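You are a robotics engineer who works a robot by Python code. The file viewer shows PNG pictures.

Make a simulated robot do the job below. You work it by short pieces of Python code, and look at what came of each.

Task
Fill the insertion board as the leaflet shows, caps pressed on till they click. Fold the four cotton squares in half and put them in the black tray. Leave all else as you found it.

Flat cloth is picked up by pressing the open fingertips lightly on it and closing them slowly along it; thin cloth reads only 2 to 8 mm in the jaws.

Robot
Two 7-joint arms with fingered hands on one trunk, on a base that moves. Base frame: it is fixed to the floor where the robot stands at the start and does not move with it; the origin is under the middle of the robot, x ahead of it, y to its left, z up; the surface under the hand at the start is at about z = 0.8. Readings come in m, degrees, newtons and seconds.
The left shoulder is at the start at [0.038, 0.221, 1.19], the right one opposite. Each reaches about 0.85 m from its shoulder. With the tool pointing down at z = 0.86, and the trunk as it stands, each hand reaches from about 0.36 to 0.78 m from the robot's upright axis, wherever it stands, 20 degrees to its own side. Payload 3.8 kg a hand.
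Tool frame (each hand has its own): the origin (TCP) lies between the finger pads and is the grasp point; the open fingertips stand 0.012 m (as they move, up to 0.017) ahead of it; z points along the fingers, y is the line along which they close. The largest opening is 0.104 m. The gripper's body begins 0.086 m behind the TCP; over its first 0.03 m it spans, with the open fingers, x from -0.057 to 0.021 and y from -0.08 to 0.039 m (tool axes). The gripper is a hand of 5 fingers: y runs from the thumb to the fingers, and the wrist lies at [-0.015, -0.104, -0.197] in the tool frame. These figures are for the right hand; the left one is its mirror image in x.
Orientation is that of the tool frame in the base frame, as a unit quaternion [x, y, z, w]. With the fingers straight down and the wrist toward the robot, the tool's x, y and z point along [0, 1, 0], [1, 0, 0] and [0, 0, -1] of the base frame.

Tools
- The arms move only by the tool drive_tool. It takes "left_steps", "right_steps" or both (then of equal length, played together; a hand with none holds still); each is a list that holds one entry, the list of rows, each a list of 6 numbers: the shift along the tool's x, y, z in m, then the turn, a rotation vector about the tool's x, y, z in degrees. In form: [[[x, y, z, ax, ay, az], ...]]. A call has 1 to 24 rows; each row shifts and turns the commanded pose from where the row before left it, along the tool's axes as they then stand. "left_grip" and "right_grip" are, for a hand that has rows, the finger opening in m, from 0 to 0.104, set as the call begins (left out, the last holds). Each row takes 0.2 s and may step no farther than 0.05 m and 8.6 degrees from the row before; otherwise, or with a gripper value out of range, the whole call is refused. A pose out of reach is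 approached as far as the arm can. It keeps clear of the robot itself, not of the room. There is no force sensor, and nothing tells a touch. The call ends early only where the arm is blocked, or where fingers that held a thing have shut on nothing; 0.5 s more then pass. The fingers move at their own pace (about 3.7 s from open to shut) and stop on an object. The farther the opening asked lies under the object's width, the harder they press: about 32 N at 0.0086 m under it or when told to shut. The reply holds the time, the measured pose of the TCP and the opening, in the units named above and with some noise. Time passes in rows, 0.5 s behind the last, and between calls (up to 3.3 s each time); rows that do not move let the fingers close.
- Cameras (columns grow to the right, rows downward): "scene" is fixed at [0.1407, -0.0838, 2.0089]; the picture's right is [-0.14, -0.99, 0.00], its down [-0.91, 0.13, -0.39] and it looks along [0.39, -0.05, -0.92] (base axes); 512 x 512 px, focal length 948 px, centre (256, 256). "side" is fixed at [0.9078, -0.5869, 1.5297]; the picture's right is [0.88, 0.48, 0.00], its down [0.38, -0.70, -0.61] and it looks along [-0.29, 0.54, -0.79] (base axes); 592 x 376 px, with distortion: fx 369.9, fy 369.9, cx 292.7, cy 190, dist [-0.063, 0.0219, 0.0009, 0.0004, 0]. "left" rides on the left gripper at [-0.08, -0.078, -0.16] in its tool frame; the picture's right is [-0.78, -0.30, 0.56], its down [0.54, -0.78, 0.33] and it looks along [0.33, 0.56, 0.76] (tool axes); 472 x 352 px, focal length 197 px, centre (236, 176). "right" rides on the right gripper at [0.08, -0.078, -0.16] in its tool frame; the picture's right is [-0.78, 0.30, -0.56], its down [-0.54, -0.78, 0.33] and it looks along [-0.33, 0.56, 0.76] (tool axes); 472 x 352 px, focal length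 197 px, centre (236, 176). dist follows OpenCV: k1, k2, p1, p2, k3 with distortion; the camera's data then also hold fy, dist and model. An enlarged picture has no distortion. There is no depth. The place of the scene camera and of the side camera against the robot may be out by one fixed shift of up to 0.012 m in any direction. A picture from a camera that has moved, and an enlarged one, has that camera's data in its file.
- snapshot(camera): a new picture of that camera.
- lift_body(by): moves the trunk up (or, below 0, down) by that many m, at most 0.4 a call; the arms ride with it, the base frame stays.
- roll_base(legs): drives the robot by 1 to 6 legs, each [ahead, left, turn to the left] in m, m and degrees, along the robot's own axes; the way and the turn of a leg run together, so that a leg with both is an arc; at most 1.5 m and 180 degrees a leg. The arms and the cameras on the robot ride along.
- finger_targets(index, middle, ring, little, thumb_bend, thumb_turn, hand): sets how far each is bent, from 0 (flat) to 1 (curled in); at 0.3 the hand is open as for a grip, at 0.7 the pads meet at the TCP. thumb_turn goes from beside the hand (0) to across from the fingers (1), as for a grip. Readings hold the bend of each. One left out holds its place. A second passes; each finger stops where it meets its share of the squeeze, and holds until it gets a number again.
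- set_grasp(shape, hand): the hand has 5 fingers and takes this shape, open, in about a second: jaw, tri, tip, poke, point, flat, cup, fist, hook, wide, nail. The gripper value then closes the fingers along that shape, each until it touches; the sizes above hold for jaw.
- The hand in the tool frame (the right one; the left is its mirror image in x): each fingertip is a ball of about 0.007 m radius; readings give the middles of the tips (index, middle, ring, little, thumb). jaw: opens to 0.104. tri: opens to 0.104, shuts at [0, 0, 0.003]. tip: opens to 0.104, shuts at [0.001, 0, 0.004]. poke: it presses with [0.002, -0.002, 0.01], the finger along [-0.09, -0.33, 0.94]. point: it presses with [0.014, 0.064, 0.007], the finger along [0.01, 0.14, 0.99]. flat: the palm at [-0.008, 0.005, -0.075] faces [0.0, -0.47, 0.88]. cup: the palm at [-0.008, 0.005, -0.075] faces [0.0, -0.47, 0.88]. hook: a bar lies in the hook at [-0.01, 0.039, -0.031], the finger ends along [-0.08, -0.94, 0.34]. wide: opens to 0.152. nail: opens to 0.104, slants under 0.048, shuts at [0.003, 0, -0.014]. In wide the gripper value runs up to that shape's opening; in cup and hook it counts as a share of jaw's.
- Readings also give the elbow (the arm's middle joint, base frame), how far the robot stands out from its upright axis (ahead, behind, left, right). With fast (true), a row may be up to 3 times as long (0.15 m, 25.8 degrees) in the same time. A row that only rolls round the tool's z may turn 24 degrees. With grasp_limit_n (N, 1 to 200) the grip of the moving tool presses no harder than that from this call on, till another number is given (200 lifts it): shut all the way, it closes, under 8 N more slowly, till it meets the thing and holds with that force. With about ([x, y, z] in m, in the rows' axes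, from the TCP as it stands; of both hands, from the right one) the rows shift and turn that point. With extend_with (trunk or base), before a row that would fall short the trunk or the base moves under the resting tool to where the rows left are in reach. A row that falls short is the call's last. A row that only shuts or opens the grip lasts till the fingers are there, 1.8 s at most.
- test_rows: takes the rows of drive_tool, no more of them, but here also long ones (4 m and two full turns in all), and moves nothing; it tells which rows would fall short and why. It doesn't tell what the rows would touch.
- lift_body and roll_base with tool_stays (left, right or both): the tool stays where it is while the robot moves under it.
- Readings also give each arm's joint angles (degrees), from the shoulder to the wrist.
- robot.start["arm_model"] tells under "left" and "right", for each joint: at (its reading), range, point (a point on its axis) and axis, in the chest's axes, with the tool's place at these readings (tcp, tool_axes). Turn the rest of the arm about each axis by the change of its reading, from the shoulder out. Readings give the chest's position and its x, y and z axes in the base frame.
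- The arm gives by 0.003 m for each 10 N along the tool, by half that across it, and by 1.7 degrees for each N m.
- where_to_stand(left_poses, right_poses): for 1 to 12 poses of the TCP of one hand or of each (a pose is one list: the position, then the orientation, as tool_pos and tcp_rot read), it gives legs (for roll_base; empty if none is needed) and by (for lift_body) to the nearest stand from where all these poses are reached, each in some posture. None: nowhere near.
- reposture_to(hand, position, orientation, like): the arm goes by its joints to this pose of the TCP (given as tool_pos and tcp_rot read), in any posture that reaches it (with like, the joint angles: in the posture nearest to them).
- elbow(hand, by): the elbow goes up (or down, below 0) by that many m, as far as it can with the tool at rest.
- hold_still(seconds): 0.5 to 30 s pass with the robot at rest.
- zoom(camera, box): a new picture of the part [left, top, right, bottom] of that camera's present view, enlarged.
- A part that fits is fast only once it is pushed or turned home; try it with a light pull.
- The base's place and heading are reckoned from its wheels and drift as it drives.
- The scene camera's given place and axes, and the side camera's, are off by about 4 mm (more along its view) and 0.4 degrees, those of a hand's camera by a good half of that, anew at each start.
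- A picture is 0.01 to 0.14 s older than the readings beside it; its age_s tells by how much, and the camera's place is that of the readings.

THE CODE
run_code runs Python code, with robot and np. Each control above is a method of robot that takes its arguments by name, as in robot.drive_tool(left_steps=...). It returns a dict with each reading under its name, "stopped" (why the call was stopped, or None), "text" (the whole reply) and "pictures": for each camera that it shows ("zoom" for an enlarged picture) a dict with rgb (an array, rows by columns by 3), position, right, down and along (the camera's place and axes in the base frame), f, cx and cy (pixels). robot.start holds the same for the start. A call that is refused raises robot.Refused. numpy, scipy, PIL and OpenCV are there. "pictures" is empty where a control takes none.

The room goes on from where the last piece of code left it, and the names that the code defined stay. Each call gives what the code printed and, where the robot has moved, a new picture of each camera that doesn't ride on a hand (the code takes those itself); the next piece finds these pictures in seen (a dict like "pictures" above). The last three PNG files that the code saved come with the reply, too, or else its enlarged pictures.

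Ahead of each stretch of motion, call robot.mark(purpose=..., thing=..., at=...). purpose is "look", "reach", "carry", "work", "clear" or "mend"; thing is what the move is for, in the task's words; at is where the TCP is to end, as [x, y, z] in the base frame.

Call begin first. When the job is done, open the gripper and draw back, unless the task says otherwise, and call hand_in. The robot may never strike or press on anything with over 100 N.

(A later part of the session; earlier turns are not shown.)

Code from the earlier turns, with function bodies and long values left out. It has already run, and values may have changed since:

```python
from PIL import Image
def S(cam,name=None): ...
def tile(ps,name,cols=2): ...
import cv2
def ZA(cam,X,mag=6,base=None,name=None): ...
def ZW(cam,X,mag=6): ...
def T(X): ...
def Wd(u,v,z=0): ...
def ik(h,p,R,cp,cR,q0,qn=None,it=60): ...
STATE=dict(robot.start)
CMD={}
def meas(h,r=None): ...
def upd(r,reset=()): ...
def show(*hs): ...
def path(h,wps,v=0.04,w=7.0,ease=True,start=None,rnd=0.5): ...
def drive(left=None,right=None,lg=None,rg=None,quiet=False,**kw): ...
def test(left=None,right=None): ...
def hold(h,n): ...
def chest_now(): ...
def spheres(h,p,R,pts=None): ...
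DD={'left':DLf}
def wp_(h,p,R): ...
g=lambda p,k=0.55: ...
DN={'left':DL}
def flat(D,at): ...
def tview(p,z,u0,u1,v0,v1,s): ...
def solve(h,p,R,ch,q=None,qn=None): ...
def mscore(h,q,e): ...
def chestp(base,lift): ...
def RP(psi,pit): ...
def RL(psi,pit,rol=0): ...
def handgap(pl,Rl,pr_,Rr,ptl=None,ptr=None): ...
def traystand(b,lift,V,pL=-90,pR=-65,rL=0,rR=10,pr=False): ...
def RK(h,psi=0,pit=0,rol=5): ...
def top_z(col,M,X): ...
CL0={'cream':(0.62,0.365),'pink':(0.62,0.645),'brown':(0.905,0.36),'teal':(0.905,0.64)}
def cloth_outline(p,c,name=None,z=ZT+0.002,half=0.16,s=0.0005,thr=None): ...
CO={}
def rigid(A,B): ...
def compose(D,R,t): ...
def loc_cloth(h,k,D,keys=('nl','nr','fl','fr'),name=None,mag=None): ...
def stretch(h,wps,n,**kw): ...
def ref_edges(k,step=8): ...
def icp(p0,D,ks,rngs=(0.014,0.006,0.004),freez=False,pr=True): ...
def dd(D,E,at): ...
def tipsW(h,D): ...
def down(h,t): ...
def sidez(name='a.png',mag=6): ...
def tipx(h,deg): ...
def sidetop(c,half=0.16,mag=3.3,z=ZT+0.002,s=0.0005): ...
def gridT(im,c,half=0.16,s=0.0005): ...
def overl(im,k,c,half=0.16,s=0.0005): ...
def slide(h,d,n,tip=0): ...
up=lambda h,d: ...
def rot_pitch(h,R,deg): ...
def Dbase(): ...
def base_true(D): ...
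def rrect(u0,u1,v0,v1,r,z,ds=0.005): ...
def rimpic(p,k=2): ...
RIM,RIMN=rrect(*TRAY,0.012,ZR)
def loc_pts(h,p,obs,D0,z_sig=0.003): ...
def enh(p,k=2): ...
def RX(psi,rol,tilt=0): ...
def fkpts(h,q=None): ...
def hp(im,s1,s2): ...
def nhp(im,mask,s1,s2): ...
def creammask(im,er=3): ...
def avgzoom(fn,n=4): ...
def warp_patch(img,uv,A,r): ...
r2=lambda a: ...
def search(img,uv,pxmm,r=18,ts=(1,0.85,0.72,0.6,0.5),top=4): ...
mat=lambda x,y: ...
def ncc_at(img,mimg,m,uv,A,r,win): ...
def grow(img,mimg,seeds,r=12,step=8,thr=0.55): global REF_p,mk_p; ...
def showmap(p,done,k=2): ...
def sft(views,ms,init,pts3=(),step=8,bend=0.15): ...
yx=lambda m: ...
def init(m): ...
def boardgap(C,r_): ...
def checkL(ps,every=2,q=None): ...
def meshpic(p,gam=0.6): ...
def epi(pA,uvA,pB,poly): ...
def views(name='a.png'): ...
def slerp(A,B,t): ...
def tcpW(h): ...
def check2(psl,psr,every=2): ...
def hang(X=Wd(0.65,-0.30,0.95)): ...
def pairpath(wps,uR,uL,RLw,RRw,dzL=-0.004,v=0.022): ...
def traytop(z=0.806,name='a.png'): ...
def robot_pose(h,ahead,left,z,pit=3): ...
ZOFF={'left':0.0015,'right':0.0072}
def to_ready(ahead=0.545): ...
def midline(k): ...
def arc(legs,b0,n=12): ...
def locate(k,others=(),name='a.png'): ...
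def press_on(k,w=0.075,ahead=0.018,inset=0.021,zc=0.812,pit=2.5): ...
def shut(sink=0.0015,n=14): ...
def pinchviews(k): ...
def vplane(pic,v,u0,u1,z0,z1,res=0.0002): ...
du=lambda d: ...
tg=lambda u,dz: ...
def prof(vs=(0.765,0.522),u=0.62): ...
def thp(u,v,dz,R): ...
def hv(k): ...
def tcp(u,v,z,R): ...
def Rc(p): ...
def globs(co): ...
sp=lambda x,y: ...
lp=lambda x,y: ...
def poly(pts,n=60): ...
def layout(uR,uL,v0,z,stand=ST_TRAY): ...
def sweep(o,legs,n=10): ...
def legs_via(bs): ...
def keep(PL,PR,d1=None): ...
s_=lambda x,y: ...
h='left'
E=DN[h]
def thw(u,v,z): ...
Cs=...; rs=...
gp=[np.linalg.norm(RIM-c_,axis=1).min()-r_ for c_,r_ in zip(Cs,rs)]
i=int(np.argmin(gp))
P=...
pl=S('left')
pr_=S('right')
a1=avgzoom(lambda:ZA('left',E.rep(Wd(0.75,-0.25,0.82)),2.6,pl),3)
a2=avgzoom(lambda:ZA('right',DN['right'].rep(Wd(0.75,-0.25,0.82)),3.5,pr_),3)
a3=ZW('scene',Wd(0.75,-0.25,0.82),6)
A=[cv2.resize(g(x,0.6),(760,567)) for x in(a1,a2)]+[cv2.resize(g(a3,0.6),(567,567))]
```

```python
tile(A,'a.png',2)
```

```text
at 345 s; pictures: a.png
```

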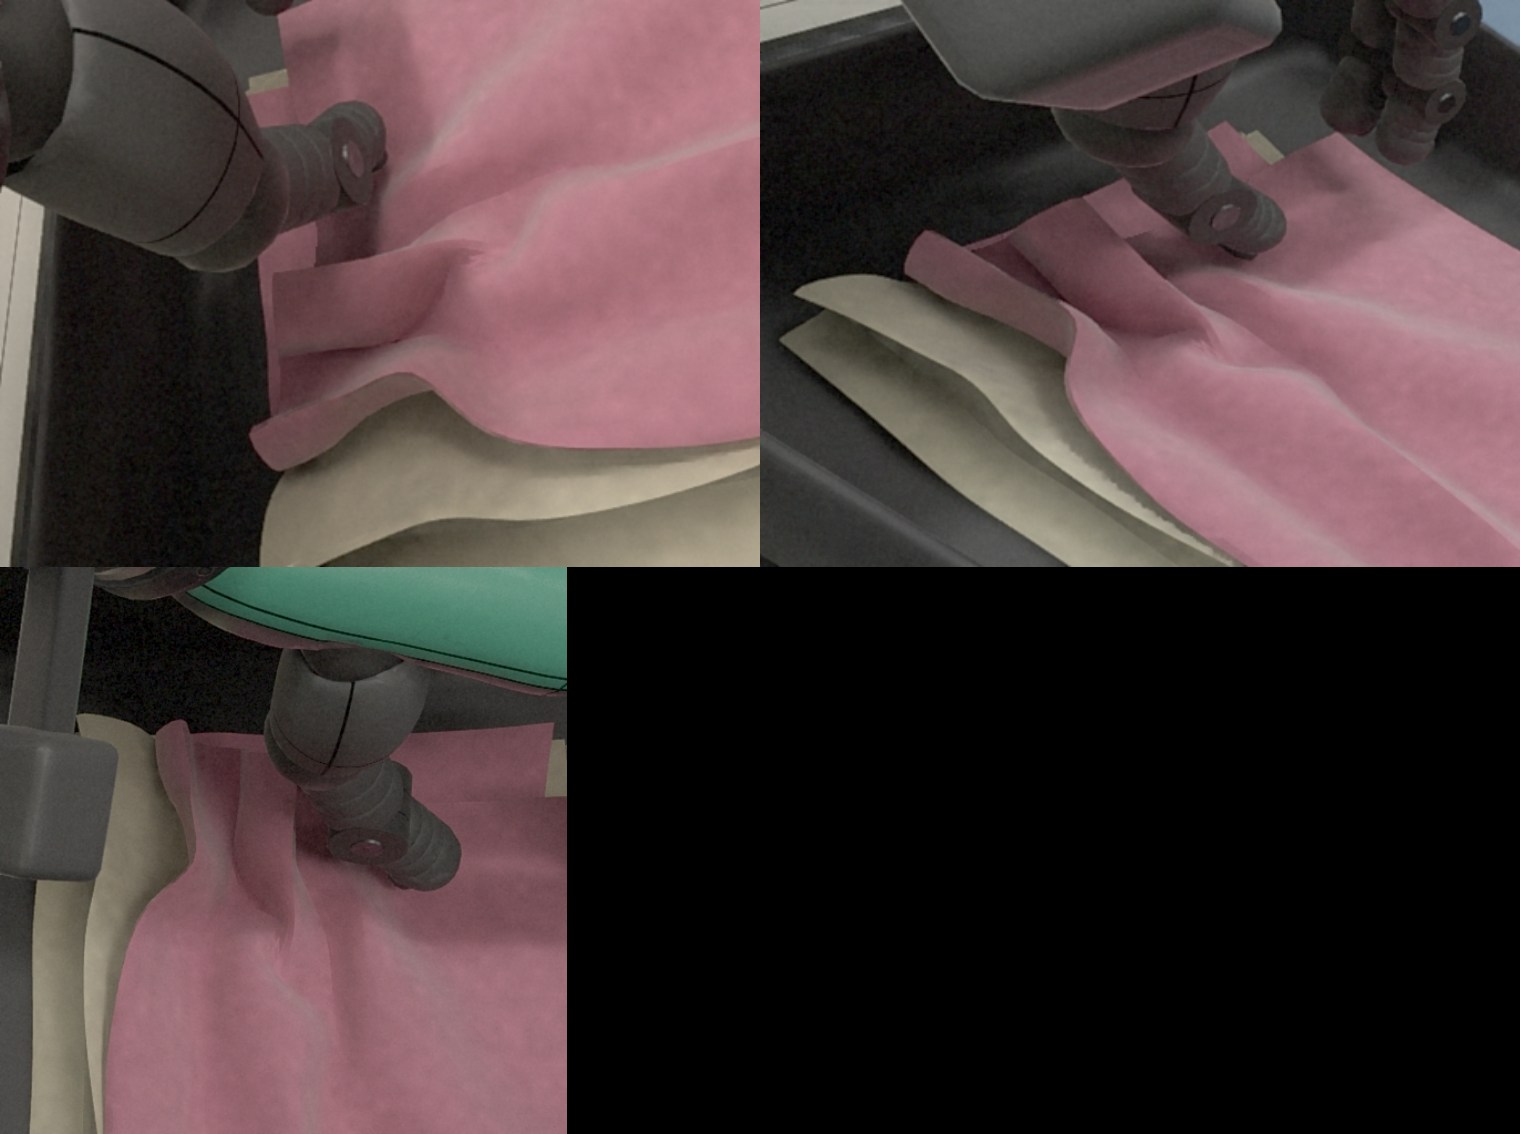

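```python
P=[thw(0.749,-0.274,0.8250),thw(0.752,-0.263,0.8245),thw(0.753,-0.251,0.8250),thw(0.753,-0.241,0.8262)]
robot.mark(purpose='mend',thing='pink cotton square',at=P[-1][0].round(3).tolist())
drive(left=P); print(T(tipsW(h,E)[4]).round(4))
def farv():
    pl=S('left'); pr_=S('right')
    a1=avgzoom(lambda:ZA('left',E.rep(Wd(0.75,-0.25,0.82)),2.2,pl),2); a2=avgzoom(lambda:ZA('right',DN['right'].rep(Wd(0.75,-0.25,0.82)),3.2,pr_),2); a3=ZW('scene',Wd(0.75,-0.265,0.82),4.5); a4=ZW('side',Wd(0.75,-0.265,0.82),4.5)
    tile([cv2.resize(g(x,0.6),(760,567)) for x in(a1,a2)]+[cv2.resize(g(a3,0.6),(567,567)),cv2.resize(g(a4,0.6),(760,487))],'a.png',2)
farv(); traytop(0.812,'c.png')
```

```text
left pos [ 0.6838 -0.3777  0.8309] T [ 0.7345 -0.2659  0.8309] yaw -97.6 z [-0.125 -0.224 -0.967] cmd-meas mm [ 1.7  0.1 -0.3] deg [0.1 0.2 0.3] open 0.0291 q [43.5, 53.6, -44.9, 75.1, 85.9, -34.5, -22.8]
t 345.8 base [0.2214, 0.1397, -75.3] chest [0.2192, 0.1409, 1.1931] [0.0251, -0.0943, 0.9952] [-0.264, 0.192]
[ 0.7513 -0.2415  0.8262]
at 346 s; pictures: scene, side, a.png, c.png
```

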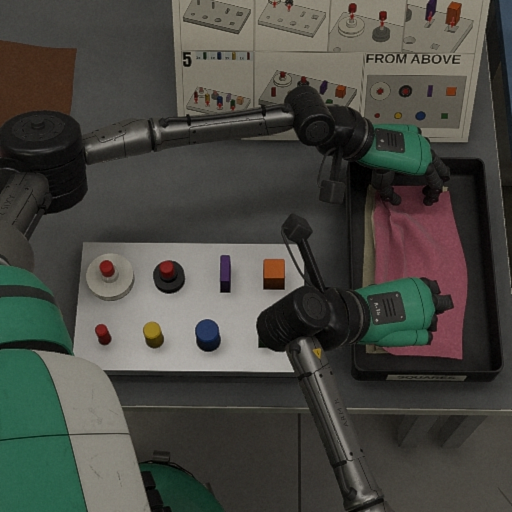

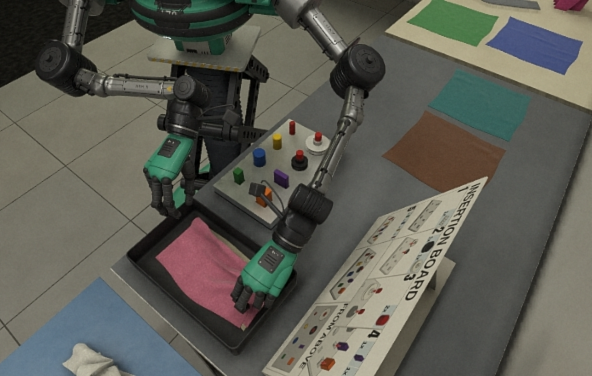

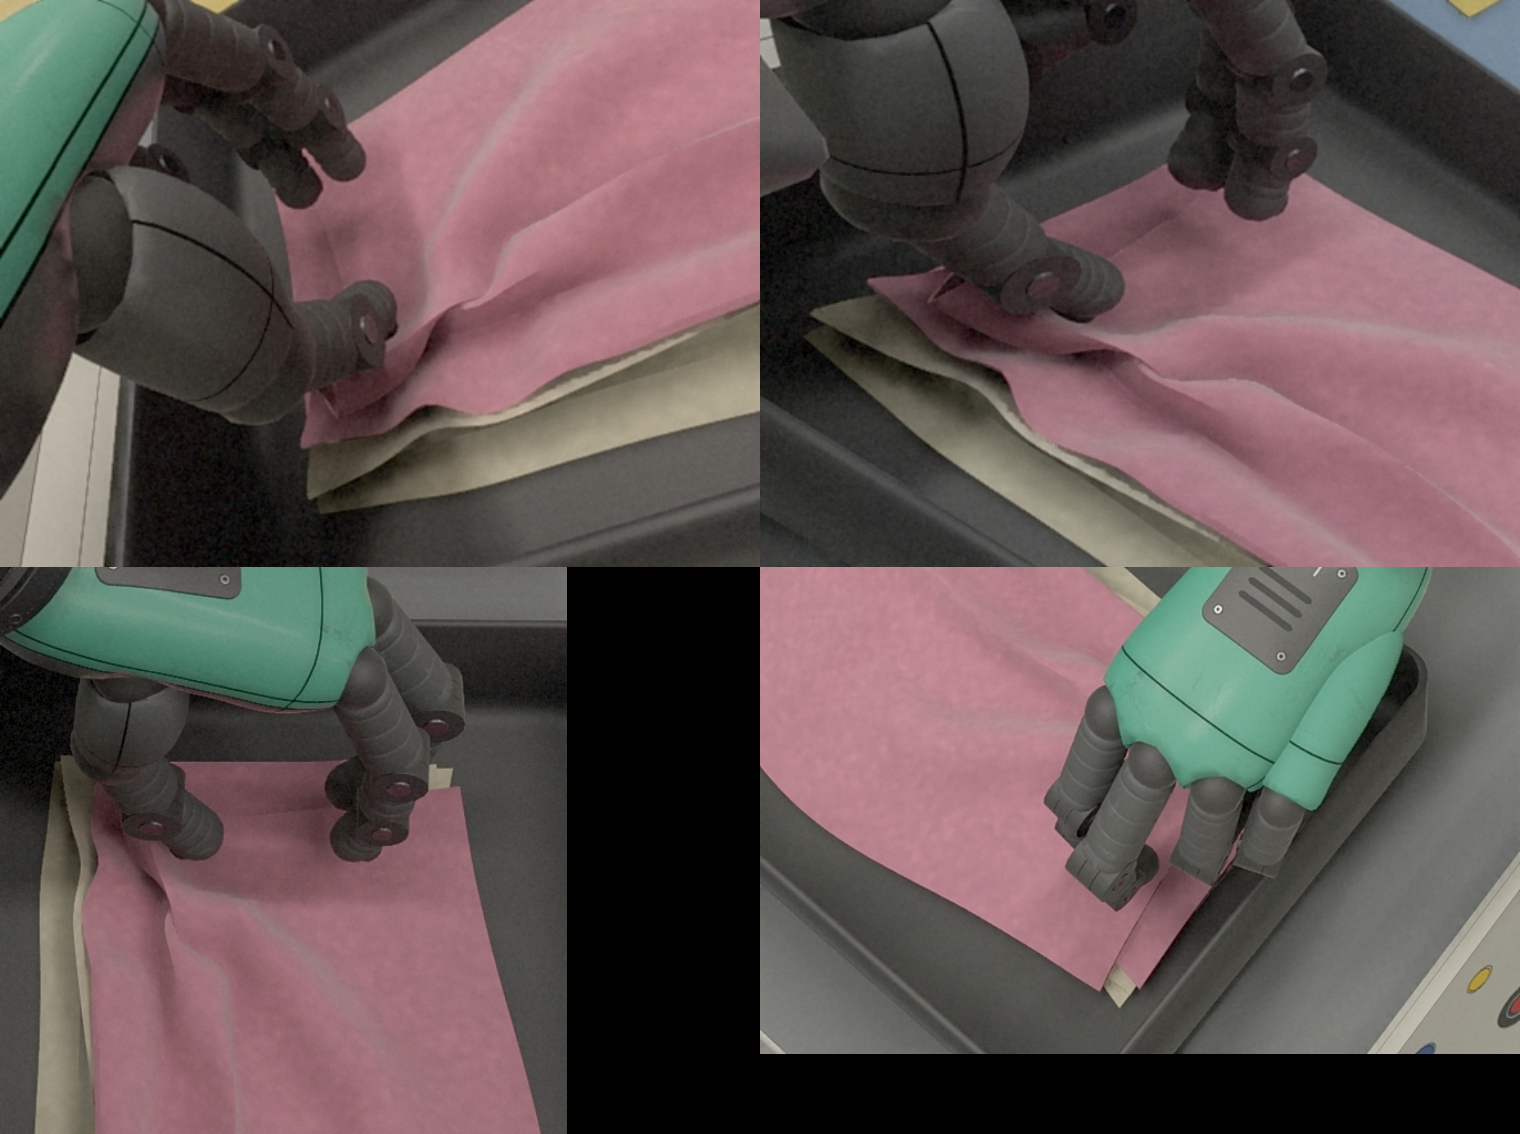

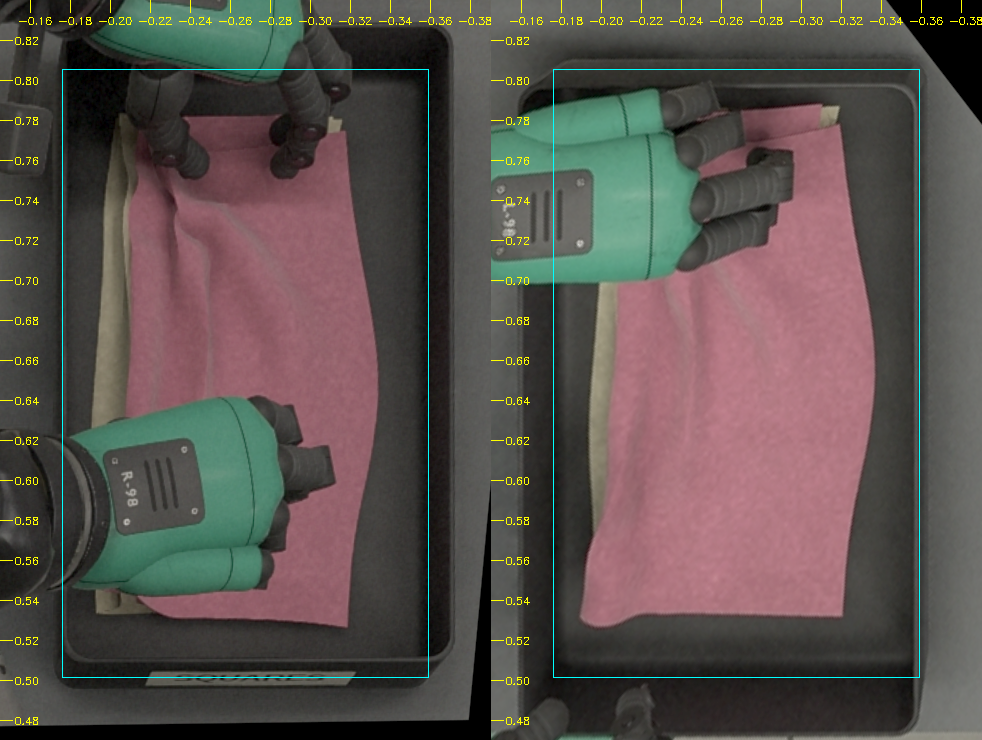

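```python
print(ZOFF)
Wq={'left':[thw(0.753,-0.236,0.829),thw(0.75,-0.238,0.90),robot_pose('left',0.62,0.106,0.94,pit=1)],'right':[robot_pose('right',0.62,-0.106,0.94,pit=1)]}
PL=[Wq['left'][0]]+path('left',Wq['left'][1:],start=Wq['left'][0]); n=len(PL); PR=stretch('right',Wq['right'],n)
print(n); check2(PL,PR,2); t=test(left=PL,right=PR)
```

```text
{'left': 0.0015, 'right': 0.0072}
9
0 l [ 0.754 -0.256  0.837] e0.000 m68 q2 55 brd 0.10 r [ 0.543 -0.246  0.926] e0.000 m21 q2 2 brd 0.11  gap 0.098 dist 0.230
2 l [ 0.746 -0.261  0.897] e0.000 m60 q2 58 brd 0.13 r [ 0.499 -0.298  0.93 ] e0.000 m27 q2 14 brd 0.16  gap 0.104 dist 0.251
4 l [ 0.682 -0.294  0.921] e0.000 m52 q2 53 brd 0.15 r [ 0.456 -0.349  0.933] e0.000 m34 q2 23 brd 0.22  gap 0.069 dist 0.233
6 l [ 0.613 -0.328  0.933] e0.000 m50 q2 41 brd 0.15 r [ 0.413 -0.401  0.937] e0.000 m41 q2 31 brd 0.28  gap 0.035 dist 0.214
8 l [ 0.564 -0.353  0.942] e0.000 m40 q2 31 brd 0.15 r [ 0.381 -0.438  0.94 ] e0.000 m45 q2 34 brd 0.32  gap 0.012 dist 0.201
every row is in reach
left fingertips at the last pose, as now bent (base frame): [[0.478, -0.455, 0.936], [0.495, -0.452, 0.935], [0.506, -0.418, 0.992], [0.517, -0.414, 0.998], [0.475, -0.412, 0.936]]
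right fingertips at the last pose, as now bent (base frame): [[0.289, -0.504, 0.931], [0.273, -0.509, 0.93], [0.247, -0.485, 0.987], [0.235, -0.487, 0.993], [0.271, -0.465, 0.93]]
at 346 s; pictures: scene, side
```

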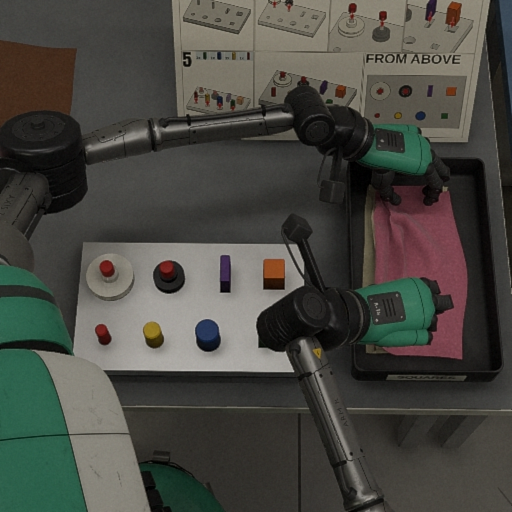

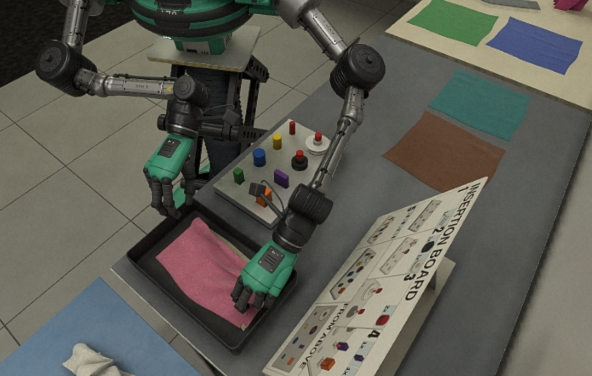

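```python
Wq['left'][0]=thw(0.752,-0.239,0.830)
PL=[Wq['left'][0]]+path('left',Wq['left'][1:],start=Wq['left'][0]); PR=stretch('right',Wq['right'],len(PL))
robot.mark(purpose='clear',thing='pink cotton square',at=PL[-1][0].round(3).tolist())
drive(left=PL,right=PR,lg=0.063,rg=0.063)
traytop(0.812,'c.png'); Image.fromarray(cv2.resize(g(ZW('side',Wd(0.66,-0.265,0.82),3.2),0.7),None,fx=2,fy=2)).save('a.png')
LEG=legs_via([(0.185,0.29,-36),(0.226,0.403,-3.2)]); print(LEG,arc(LEG,base_true(Dbase())))
sweep({h:(DN[h].W(meas(h)[0]),None) for h in('left','right')},LEG,5)
```

```text
left pos [ 0.4803 -0.4336  0.9391] T [ 0.5423 -0.353   0.9391] yaw -75.2 z [-0.062 -0.038 -0.997] cmd-meas mm [ 1.   0.5 -0.6] deg [0.2 0.1 0. ] open 0.0609 q [64.2, 31.0, -56.2, 89.0, 37.1, -74.9, 48.1]
right pos [ 0.276  -0.4857  0.9336] T [ 0.3487 -0.4364  0.9336] yaw -75.2 z [ 0.063 -0.002 -0.998] cmd-meas mm [ 0.2 -1.2 -0.8] deg [ 0.  -0.  -0.2] open 0.0639 q [72.4, 34.3, -68.6, 88.9, 42.9, -70.4, 54.2]
t 348.1 base [0.2214, 0.1397, -75.3] chest [0.219, 0.1405, 1.1927] [0.025, -0.0948, 0.9952] [-0.264, 0.192]
[[-0.11191597888932223, 0.06270853482028872, 28.743944787794433], [0.0007282315157287744, 0.1218632436590546, 32.8]] (array([ 0.226,  0.403, -3.2  ]), 'knee gap 0.061')
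[  0.208   0.191 -58.995] [array([ 0.614, -0.29 ]), array([ 0.441, -0.391])]
[  0.206   0.216 -53.246] [array([ 0.658, -0.222]), array([ 0.496, -0.339])]
[  0.202   0.242 -47.498] [array([ 0.695, -0.149]), array([ 0.545, -0.282])]
[  0.195   0.266 -41.749] [array([ 0.724, -0.073]), array([ 0.589, -0.22 ])]
[  0.185   0.29  -36.   ] [array([0.746, 0.006]), array([ 0.626, -0.155])]
[  0.198   0.31  -29.44 ] [array([0.788, 0.092]), array([ 0.687, -0.081])]
[  0.209   0.332 -22.88 ] [array([0.82 , 0.183]), array([ 0.74 , -0.001])]
[  0.217   0.355 -16.32 ] [array([0.841, 0.276]), array([0.782, 0.085])]
[ 0.223  0.379 -9.76 ] [array([0.852, 0.372]), array([0.815, 0.175])]
[ 0.226  0.403 -3.2  ] [array([0.852, 0.468]), array([0.838, 0.268])]
at 348 s; pictures: scene, side, c.png, a.png
```

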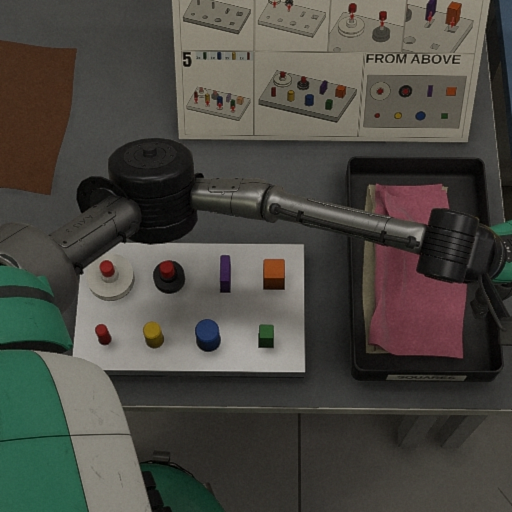

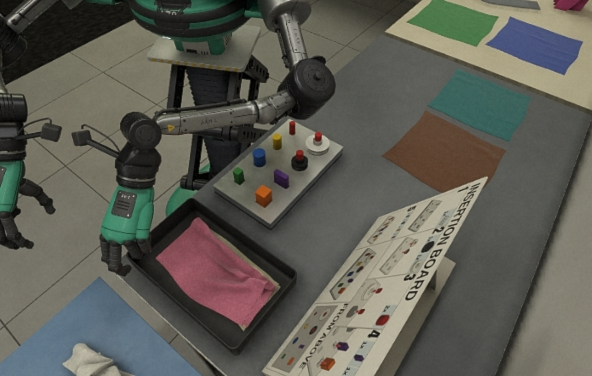

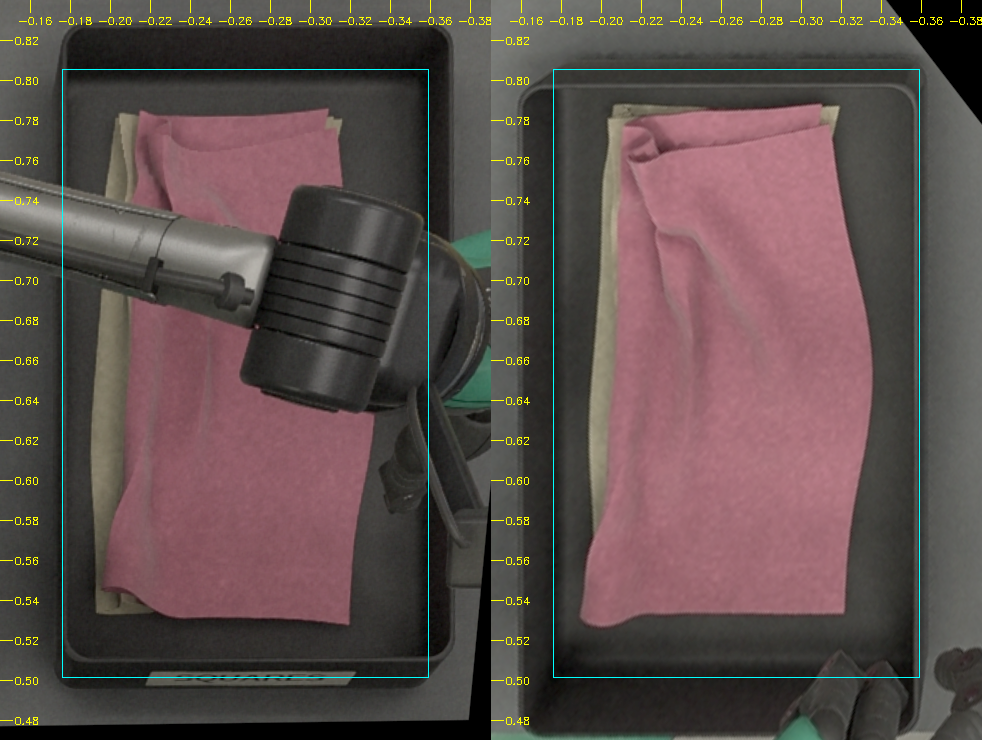

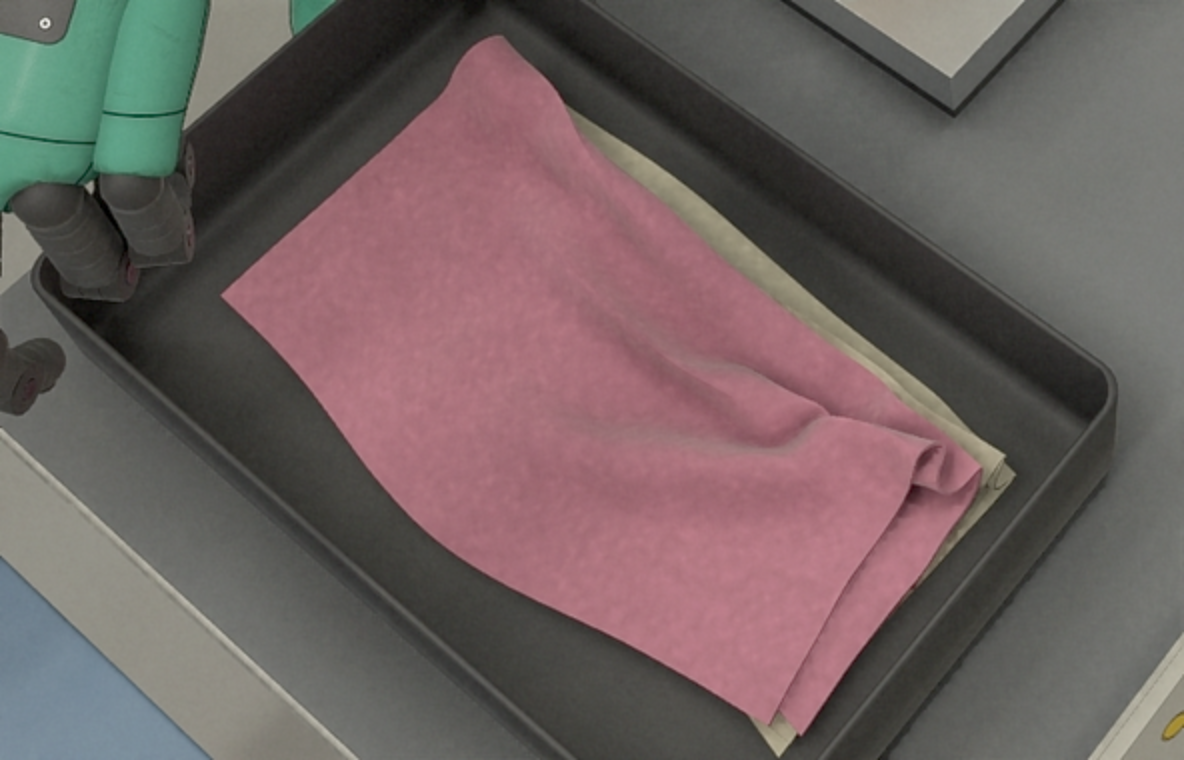

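```python
robot.mark(purpose='reach',thing='brown cotton square',at=Wd(0.852,0.468,0.94).round(3).tolist())
r=upd(robot.roll_base(legs=LEG),reset=('left','right')); show()
for h in('left','right'): DD[h]=DN[h]=flat(DN[h],meas(h)[0])
print(base_true(Dbase()),CL0['brown'],CO['brown'][1])
locate('brown',others=('teal',)); print(base_true(Dbase()))
c=CL0['brown']; Image.fromarray(cv2.resize(gridT(overl(sidetop(c),'brown',c),c),None,fx=1.4,fy=1.4)).save('b.png')
```

```text
left pos [0.9096 0.3356 0.939 ] T [0.8458 0.474  0.939 ] yaw -13.0 z [ 0.004 -0.073 -0.997] cmd-meas mm [0. 0. 0.] deg [0. 0. 0.] open 0.0609 q [64.2, 31.1, -56.2, 89.1, 37.2, -74.8, 48.0]
right pos [0.8616 0.1303 0.9332] T [0.8305 0.2637 0.9332] yaw -12.9 z [ 0.03   0.055 -0.998] cmd-meas mm [0. 0. 0.] deg [0. 0. 0.] open 0.0639 q [72.4, 34.2, -68.7, 88.8, 42.8, -70.4, 54.2]
t 351.6 base [0.2828, 0.3693, -12.6] chest [0.2799, 0.3689, 1.1928] [0.0955, -0.0225, 0.9952] [-0.265, 0.192]
[ 0.2261  0.4021 -2.0439] (0.905, 0.36) {'nl': array([0.7815, 0.4955]), 'nr': array([0.769 , 0.2485]), 'fl': array([1.0305, 0.4805]), 'fr': array([0.949, 0.232])}
icp n 290 med res mm 0.39 bias 0.1 shift mm [  9.5 -14.5  -5. ] deg -1.03
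   TCP true [0.854  0.4665 0.9375] zoff -0.0015
icp n 215 med res mm 0.21 bias -0.3 shift mm [-1.7 -8.5 -2.7] deg -0.75
   TCP true [0.8417 0.2676 0.9376] zoff 0.0044
[ 0.2304  0.4003 -2.9349]
at 352 s; pictures: scene, side, a.png, b.png
```

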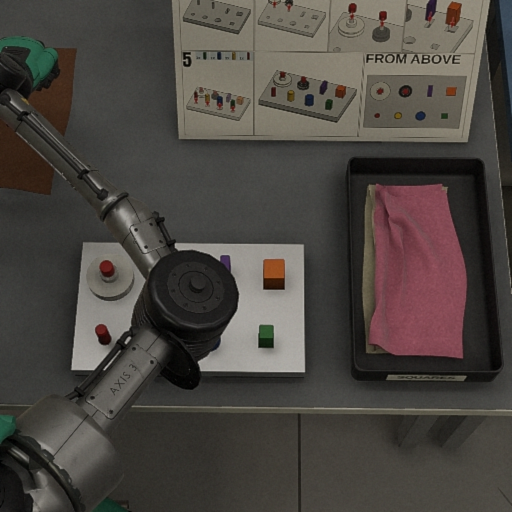

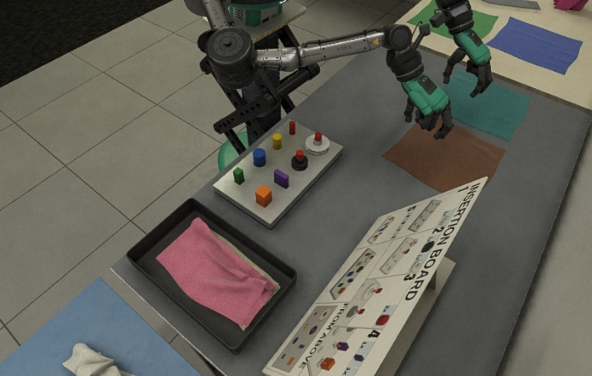

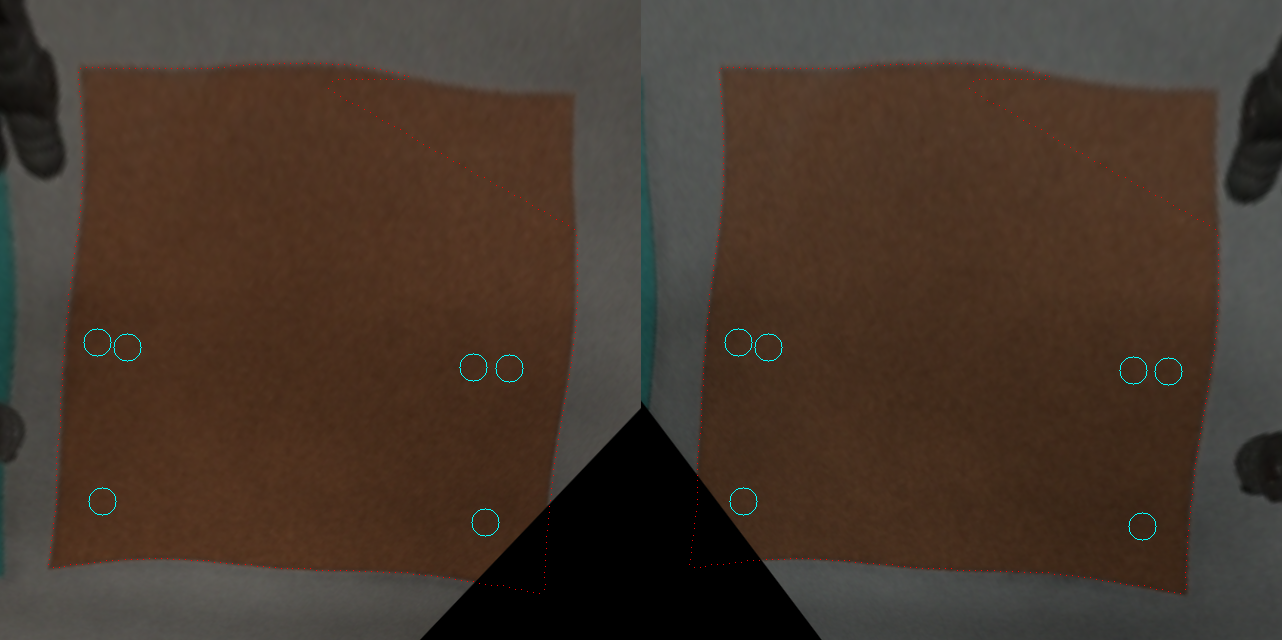

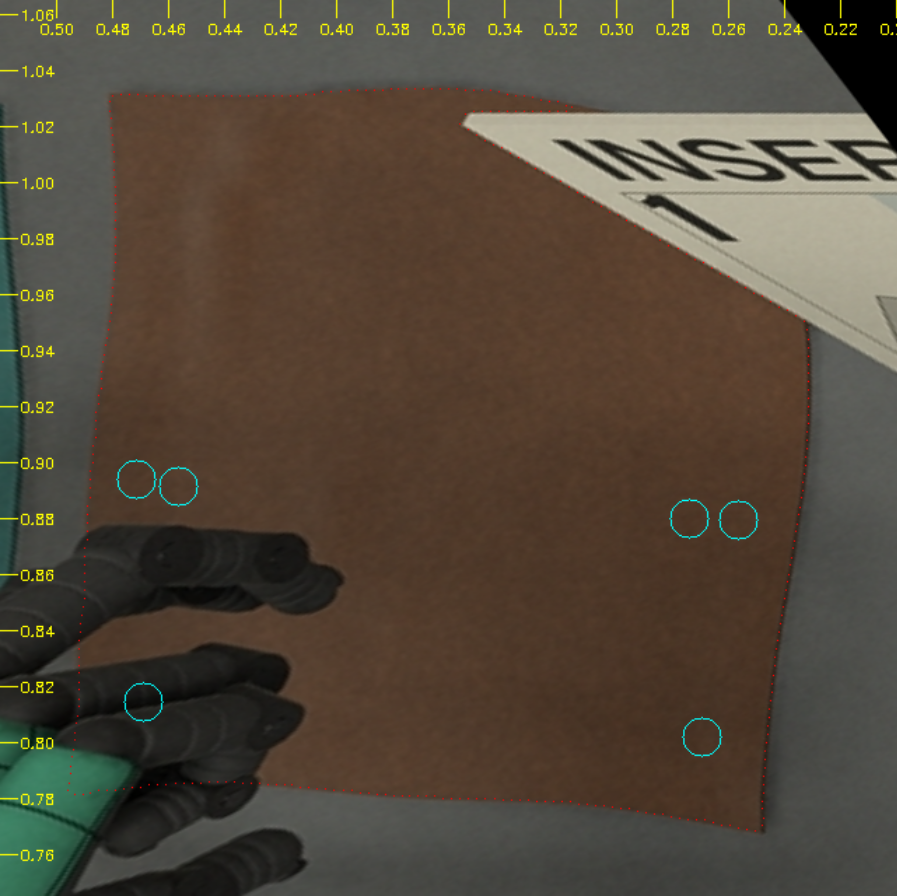

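```python
def press2(pts,zs,hd,pit=0.7):
    P={}
    for h,rol in(('left',4),('right',3.5)):
        p,R=wp_(h,Wd(*pts[h],0.814),RK(h,hd,pit,rol)); p[2]=zs[h]
        Wk=[(p+[0,0,0.05],R),(p+[0,0,0.016],R)]; P[h]=(Wk,[(p+[0,0,0.006],R),(p,R)])
    n_=max(len(path(h,P[h][0],v=0.03)) for h in P)
    return [stretch(h,P[h][0],n_)+P[h][1] for h in('left','right')]
for h in('left','right'): DD[h]=DN[h]=flat(DN[h],meas(h)[0])
PL,PR=press2({'left':(0.921,0.4625),'right':(0.910,0.257)},{'left':0.8115,'right':0.805},-3.1)
check2(PL,PR,3); t=test(left=PL,right=PR)
if 'every row is in reach' in t:
    robot.mark(purpose='reach',thing='brown cotton square',at=PL[-1][0].round(3).tolist())
    drive(left=PL,right=PR)
    for h in('left','right'): print([T(x).round(4) for x in tipsW(h,DN[h])[[0,1,4]]],STATE[h+'_fingertips'])
    pinchviews('brown')
```

```text
0 l [0.865 0.466 0.925] e0.000 m43 q2 30 brd 0.31 r [0.852 0.266 0.925] e0.000 m47 q2 33 brd 0.17  gap 0.011 dist 0.200
3 l [0.916 0.463 0.864] e0.000 m43 q2 20 brd 0.29 r [0.905 0.258 0.864] e0.000 m46 q2 23 brd 0.16  gap 0.016 dist 0.205
6 l [0.921 0.462 0.816] e0.000 m40 q2 17 brd 0.27 r [0.91  0.257 0.815] e0.000 m42 q2 19 brd 0.13  gap 0.016 dist 0.206
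7 l [0.921 0.462 0.81 ] e0.000 m40 q2 17 brd 0.27 r [0.91  0.257 0.809] e0.000 m42 q2 19 brd 0.12  gap 0.016 dist 0.206
every row is in reach
left fingertips at the last pose, as now bent (base frame): [[1.01, 0.305, 0.809], [1.015, 0.321, 0.807], [0.974, 0.351, 0.865], [0.975, 0.363, 0.871], [0.936, 0.33, 0.808]]
right fingertips at the last pose, as now bent (base frame): [[0.966, 0.108, 0.802], [0.963, 0.092, 0.801], [0.914, 0.083, 0.859], [0.91, 0.072, 0.865], [0.888, 0.118, 0.802]]
left pos [0.975  0.3204 0.8135] T [0.9127 0.4692 0.8135] yaw -12.6 z [ 0.002 -0.07  -0.998] cmd-meas mm [ 0.   0.2 -2. ] deg [-0.   0.3 -0. ] open 0.0609 q [62.3, 16.5, -58.7, 54.9, 33.2, -53.0, 39.1]
right pos [0.9272 0.1086 0.8071] T [0.8987 0.2526 0.8071] yaw -12.8 z [ 0.029  0.054 -0.998] cmd-meas mm [-0.1 -0.4 -2.1] deg [ 0.2  0.2 -0.2] open 0.0639 q [67.1, 18.6, -70.1, 53.7, 40.2, -49.3, 43.1]
t 353.7 base [0.2828, 0.3692, -12.6] chest [0.2793, 0.3702, 1.193] [0.0947, -0.0216, 0.9953] [-0.265, 0.192]
[array([0.9593, 0.4513, 0.8092]), array([0.9606, 0.4676, 0.808 ]), array([0.8824, 0.4644, 0.8083])] [[-0.0087, 0.0387, 0.004], [0.0077, 0.0392, 0.0041], [0.025, -0.0068, -0.0548], [0.0365, -0.0074, -0.0614], [0.0003, -0.0387, 0.003]]
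[array([0.9481, 0.2639, 0.8087]), array([0.9475, 0.2463, 0.8077]), array([0.8718, 0.2589, 0.808 ])] [[0.0082, 0.0376, 0.0039], [-0.0094, 0.0379, 0.0039], [-0.0253, -0.0068, -0.055], [-0.0366, -0.0075, -0.062], [-0.0007, -0.0383, 0.0029]]
at 354 s; pictures: scene, side, b.png, a.png
```

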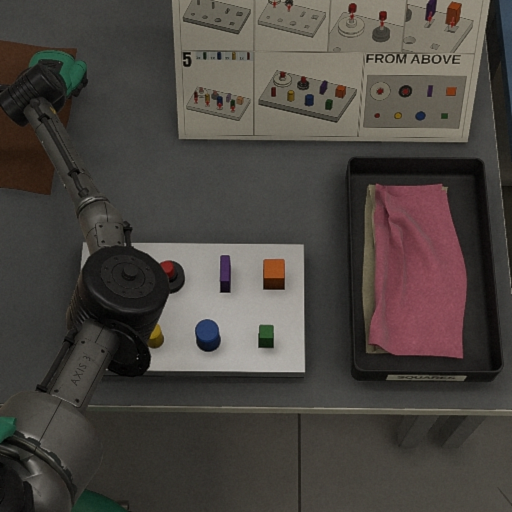

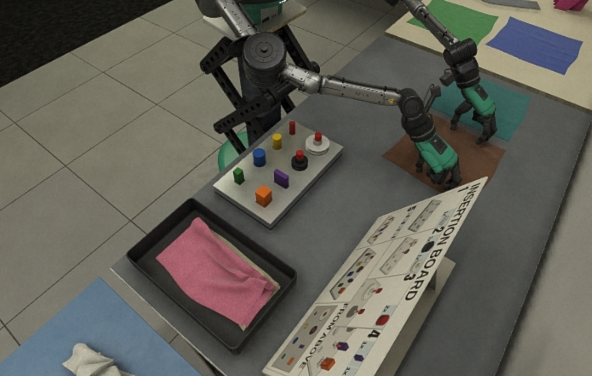

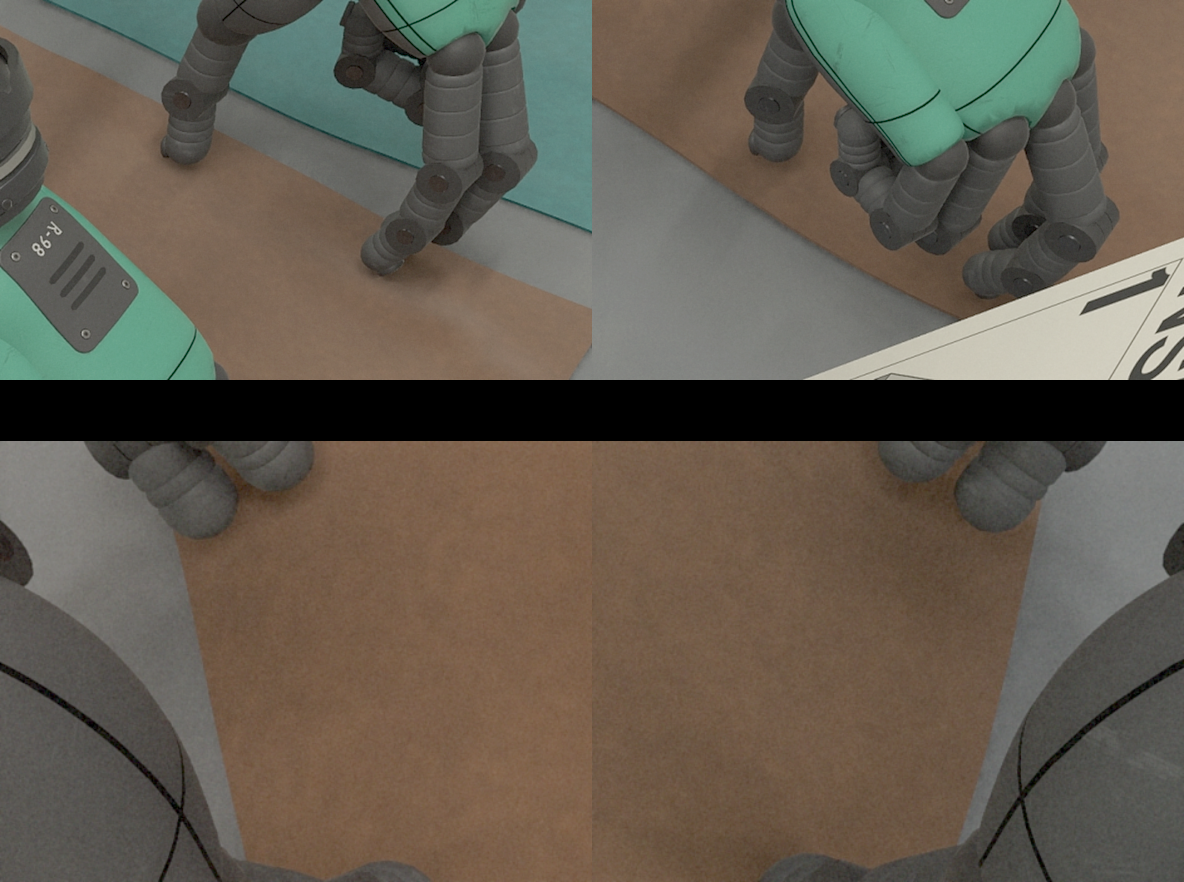

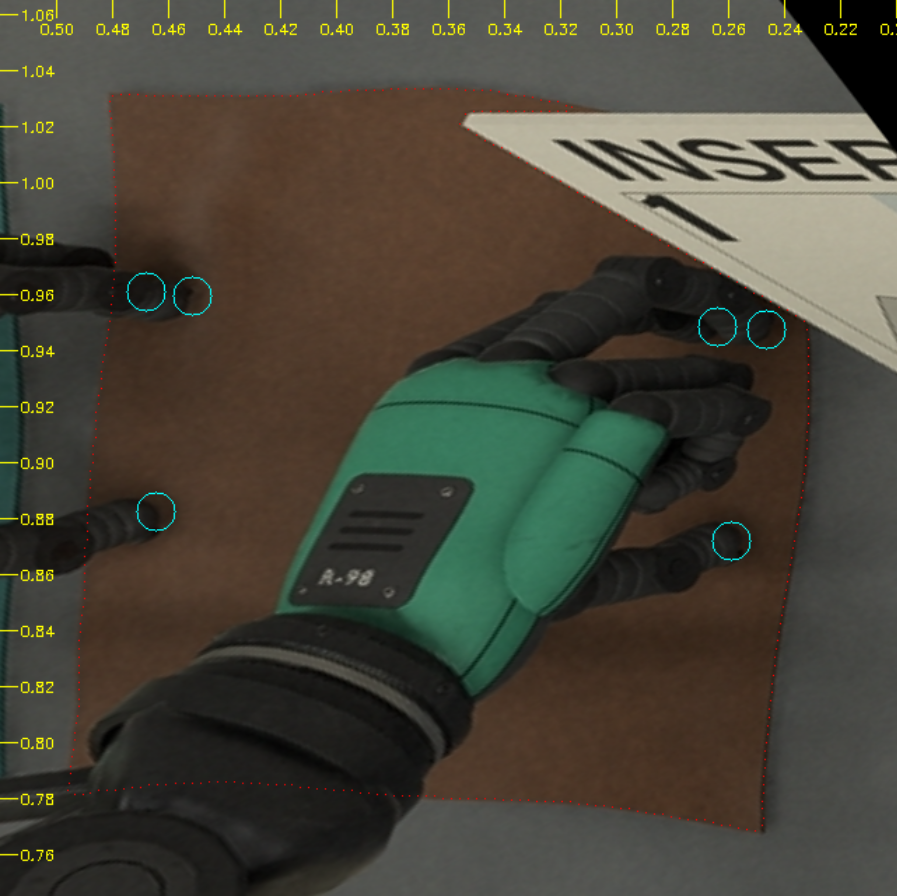

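```python
robot.mark(purpose='work',thing='brown cotton square',at=meas('left')[0].round(3).tolist())
P={h:[(CMD[h][0]+[0,0,-0.0032],tipx(h,-0.25)[1])] for h in('left','right')}
drive(left=P['left'],right=P['right'])
drive(left=hold('left',4),right=hold('right',4),lg=0.046,rg=0.046,grasp_limit_n=20)
for h in('left','right'): print([T(x).round(4) for x in tipsW(h,DN[h])[[0,1,4]]],STATE[h+'_fingertips'])
pinchviews('brown'); prof((0.486,0.2325),0.905)
```

```text
left pos [0.9754 0.3201 0.8132] T [0.9132 0.469  0.8132] yaw -12.6 z [ 0.002 -0.073 -0.997] cmd-meas mm [-0.4  0.5 -4.9] deg [ 0.2  0.5 -0. ] open 0.0612 q [62.4, 16.0, -58.6, 54.0, 33.4, -52.8, 38.7]
right pos [0.9271 0.1084 0.8063] T [0.8987 0.2523 0.8063] yaw -12.6 z [ 0.024  0.053 -0.998] cmd-meas mm [-0.  -0.2 -4.5] deg [ 0.3  0.2 -0.3] open 0.0618 q [67.1, 18.1, -70.1, 52.7, 40.6, -49.2, 42.3]
t 354.3 base [0.2828, 0.3693, -12.6] chest [0.2781, 0.3703, 1.1929] [0.0936, -0.0213, 0.9954] [-0.265, 0.192]
left pos [0.9763 0.3193 0.8126] T [0.9142 0.4684 0.8126] yaw -12.7 z [ 0.001 -0.071 -0.997] cmd-meas mm [-1.3  1.3 -4.3] deg [0.1 0.5 0.1] open 0.0258 q [62.4, 16.0, -58.6, 53.9, 33.4, -52.6, 38.7]
right pos [0.9283 0.1081 0.8055] T [0.8999 0.2522 0.8055] yaw -12.6 z [ 0.027  0.052 -0.998] cmd-meas mm [-1.2  0.1 -3.7] deg [ 0.3  0.4 -0.3] open 0.027 q [67.1, 18.2, -70.1, 52.8, 40.4, -49.0, 42.5]
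t 356.6 base [0.2828, 0.3692, -12.6] chest [0.2794, 0.3699, 1.1928] [0.0946, -0.0216, 0.9953] [-0.265, 0.192]
[array([0.9386, 0.4514, 0.8087]), array([0.9442, 0.4685, 0.808 ]), array([0.9081, 0.4606, 0.8087])] [[-0.0089, 0.0166, 0.0032], [0.0085, 0.0212, 0.0028], [0.0253, -0.0069, -0.0586], [0.0354, -0.0074, -0.0649], [-0.0015, -0.0144, 0.0022]]
[array([0.9253, 0.2647, 0.8073]), array([0.9358, 0.2477, 0.8069]), array([0.8959, 0.2588, 0.8089])] [[0.0081, 0.0136, 0.0033], [-0.0084, 0.025, 0.0029], [-0.0246, -0.0062, -0.0634], [-0.0364, -0.0072, -0.068], [0.0009, -0.0154, 0.0008]]
at 357 s; pictures: scene, side, b.png, a.png, c.png
```

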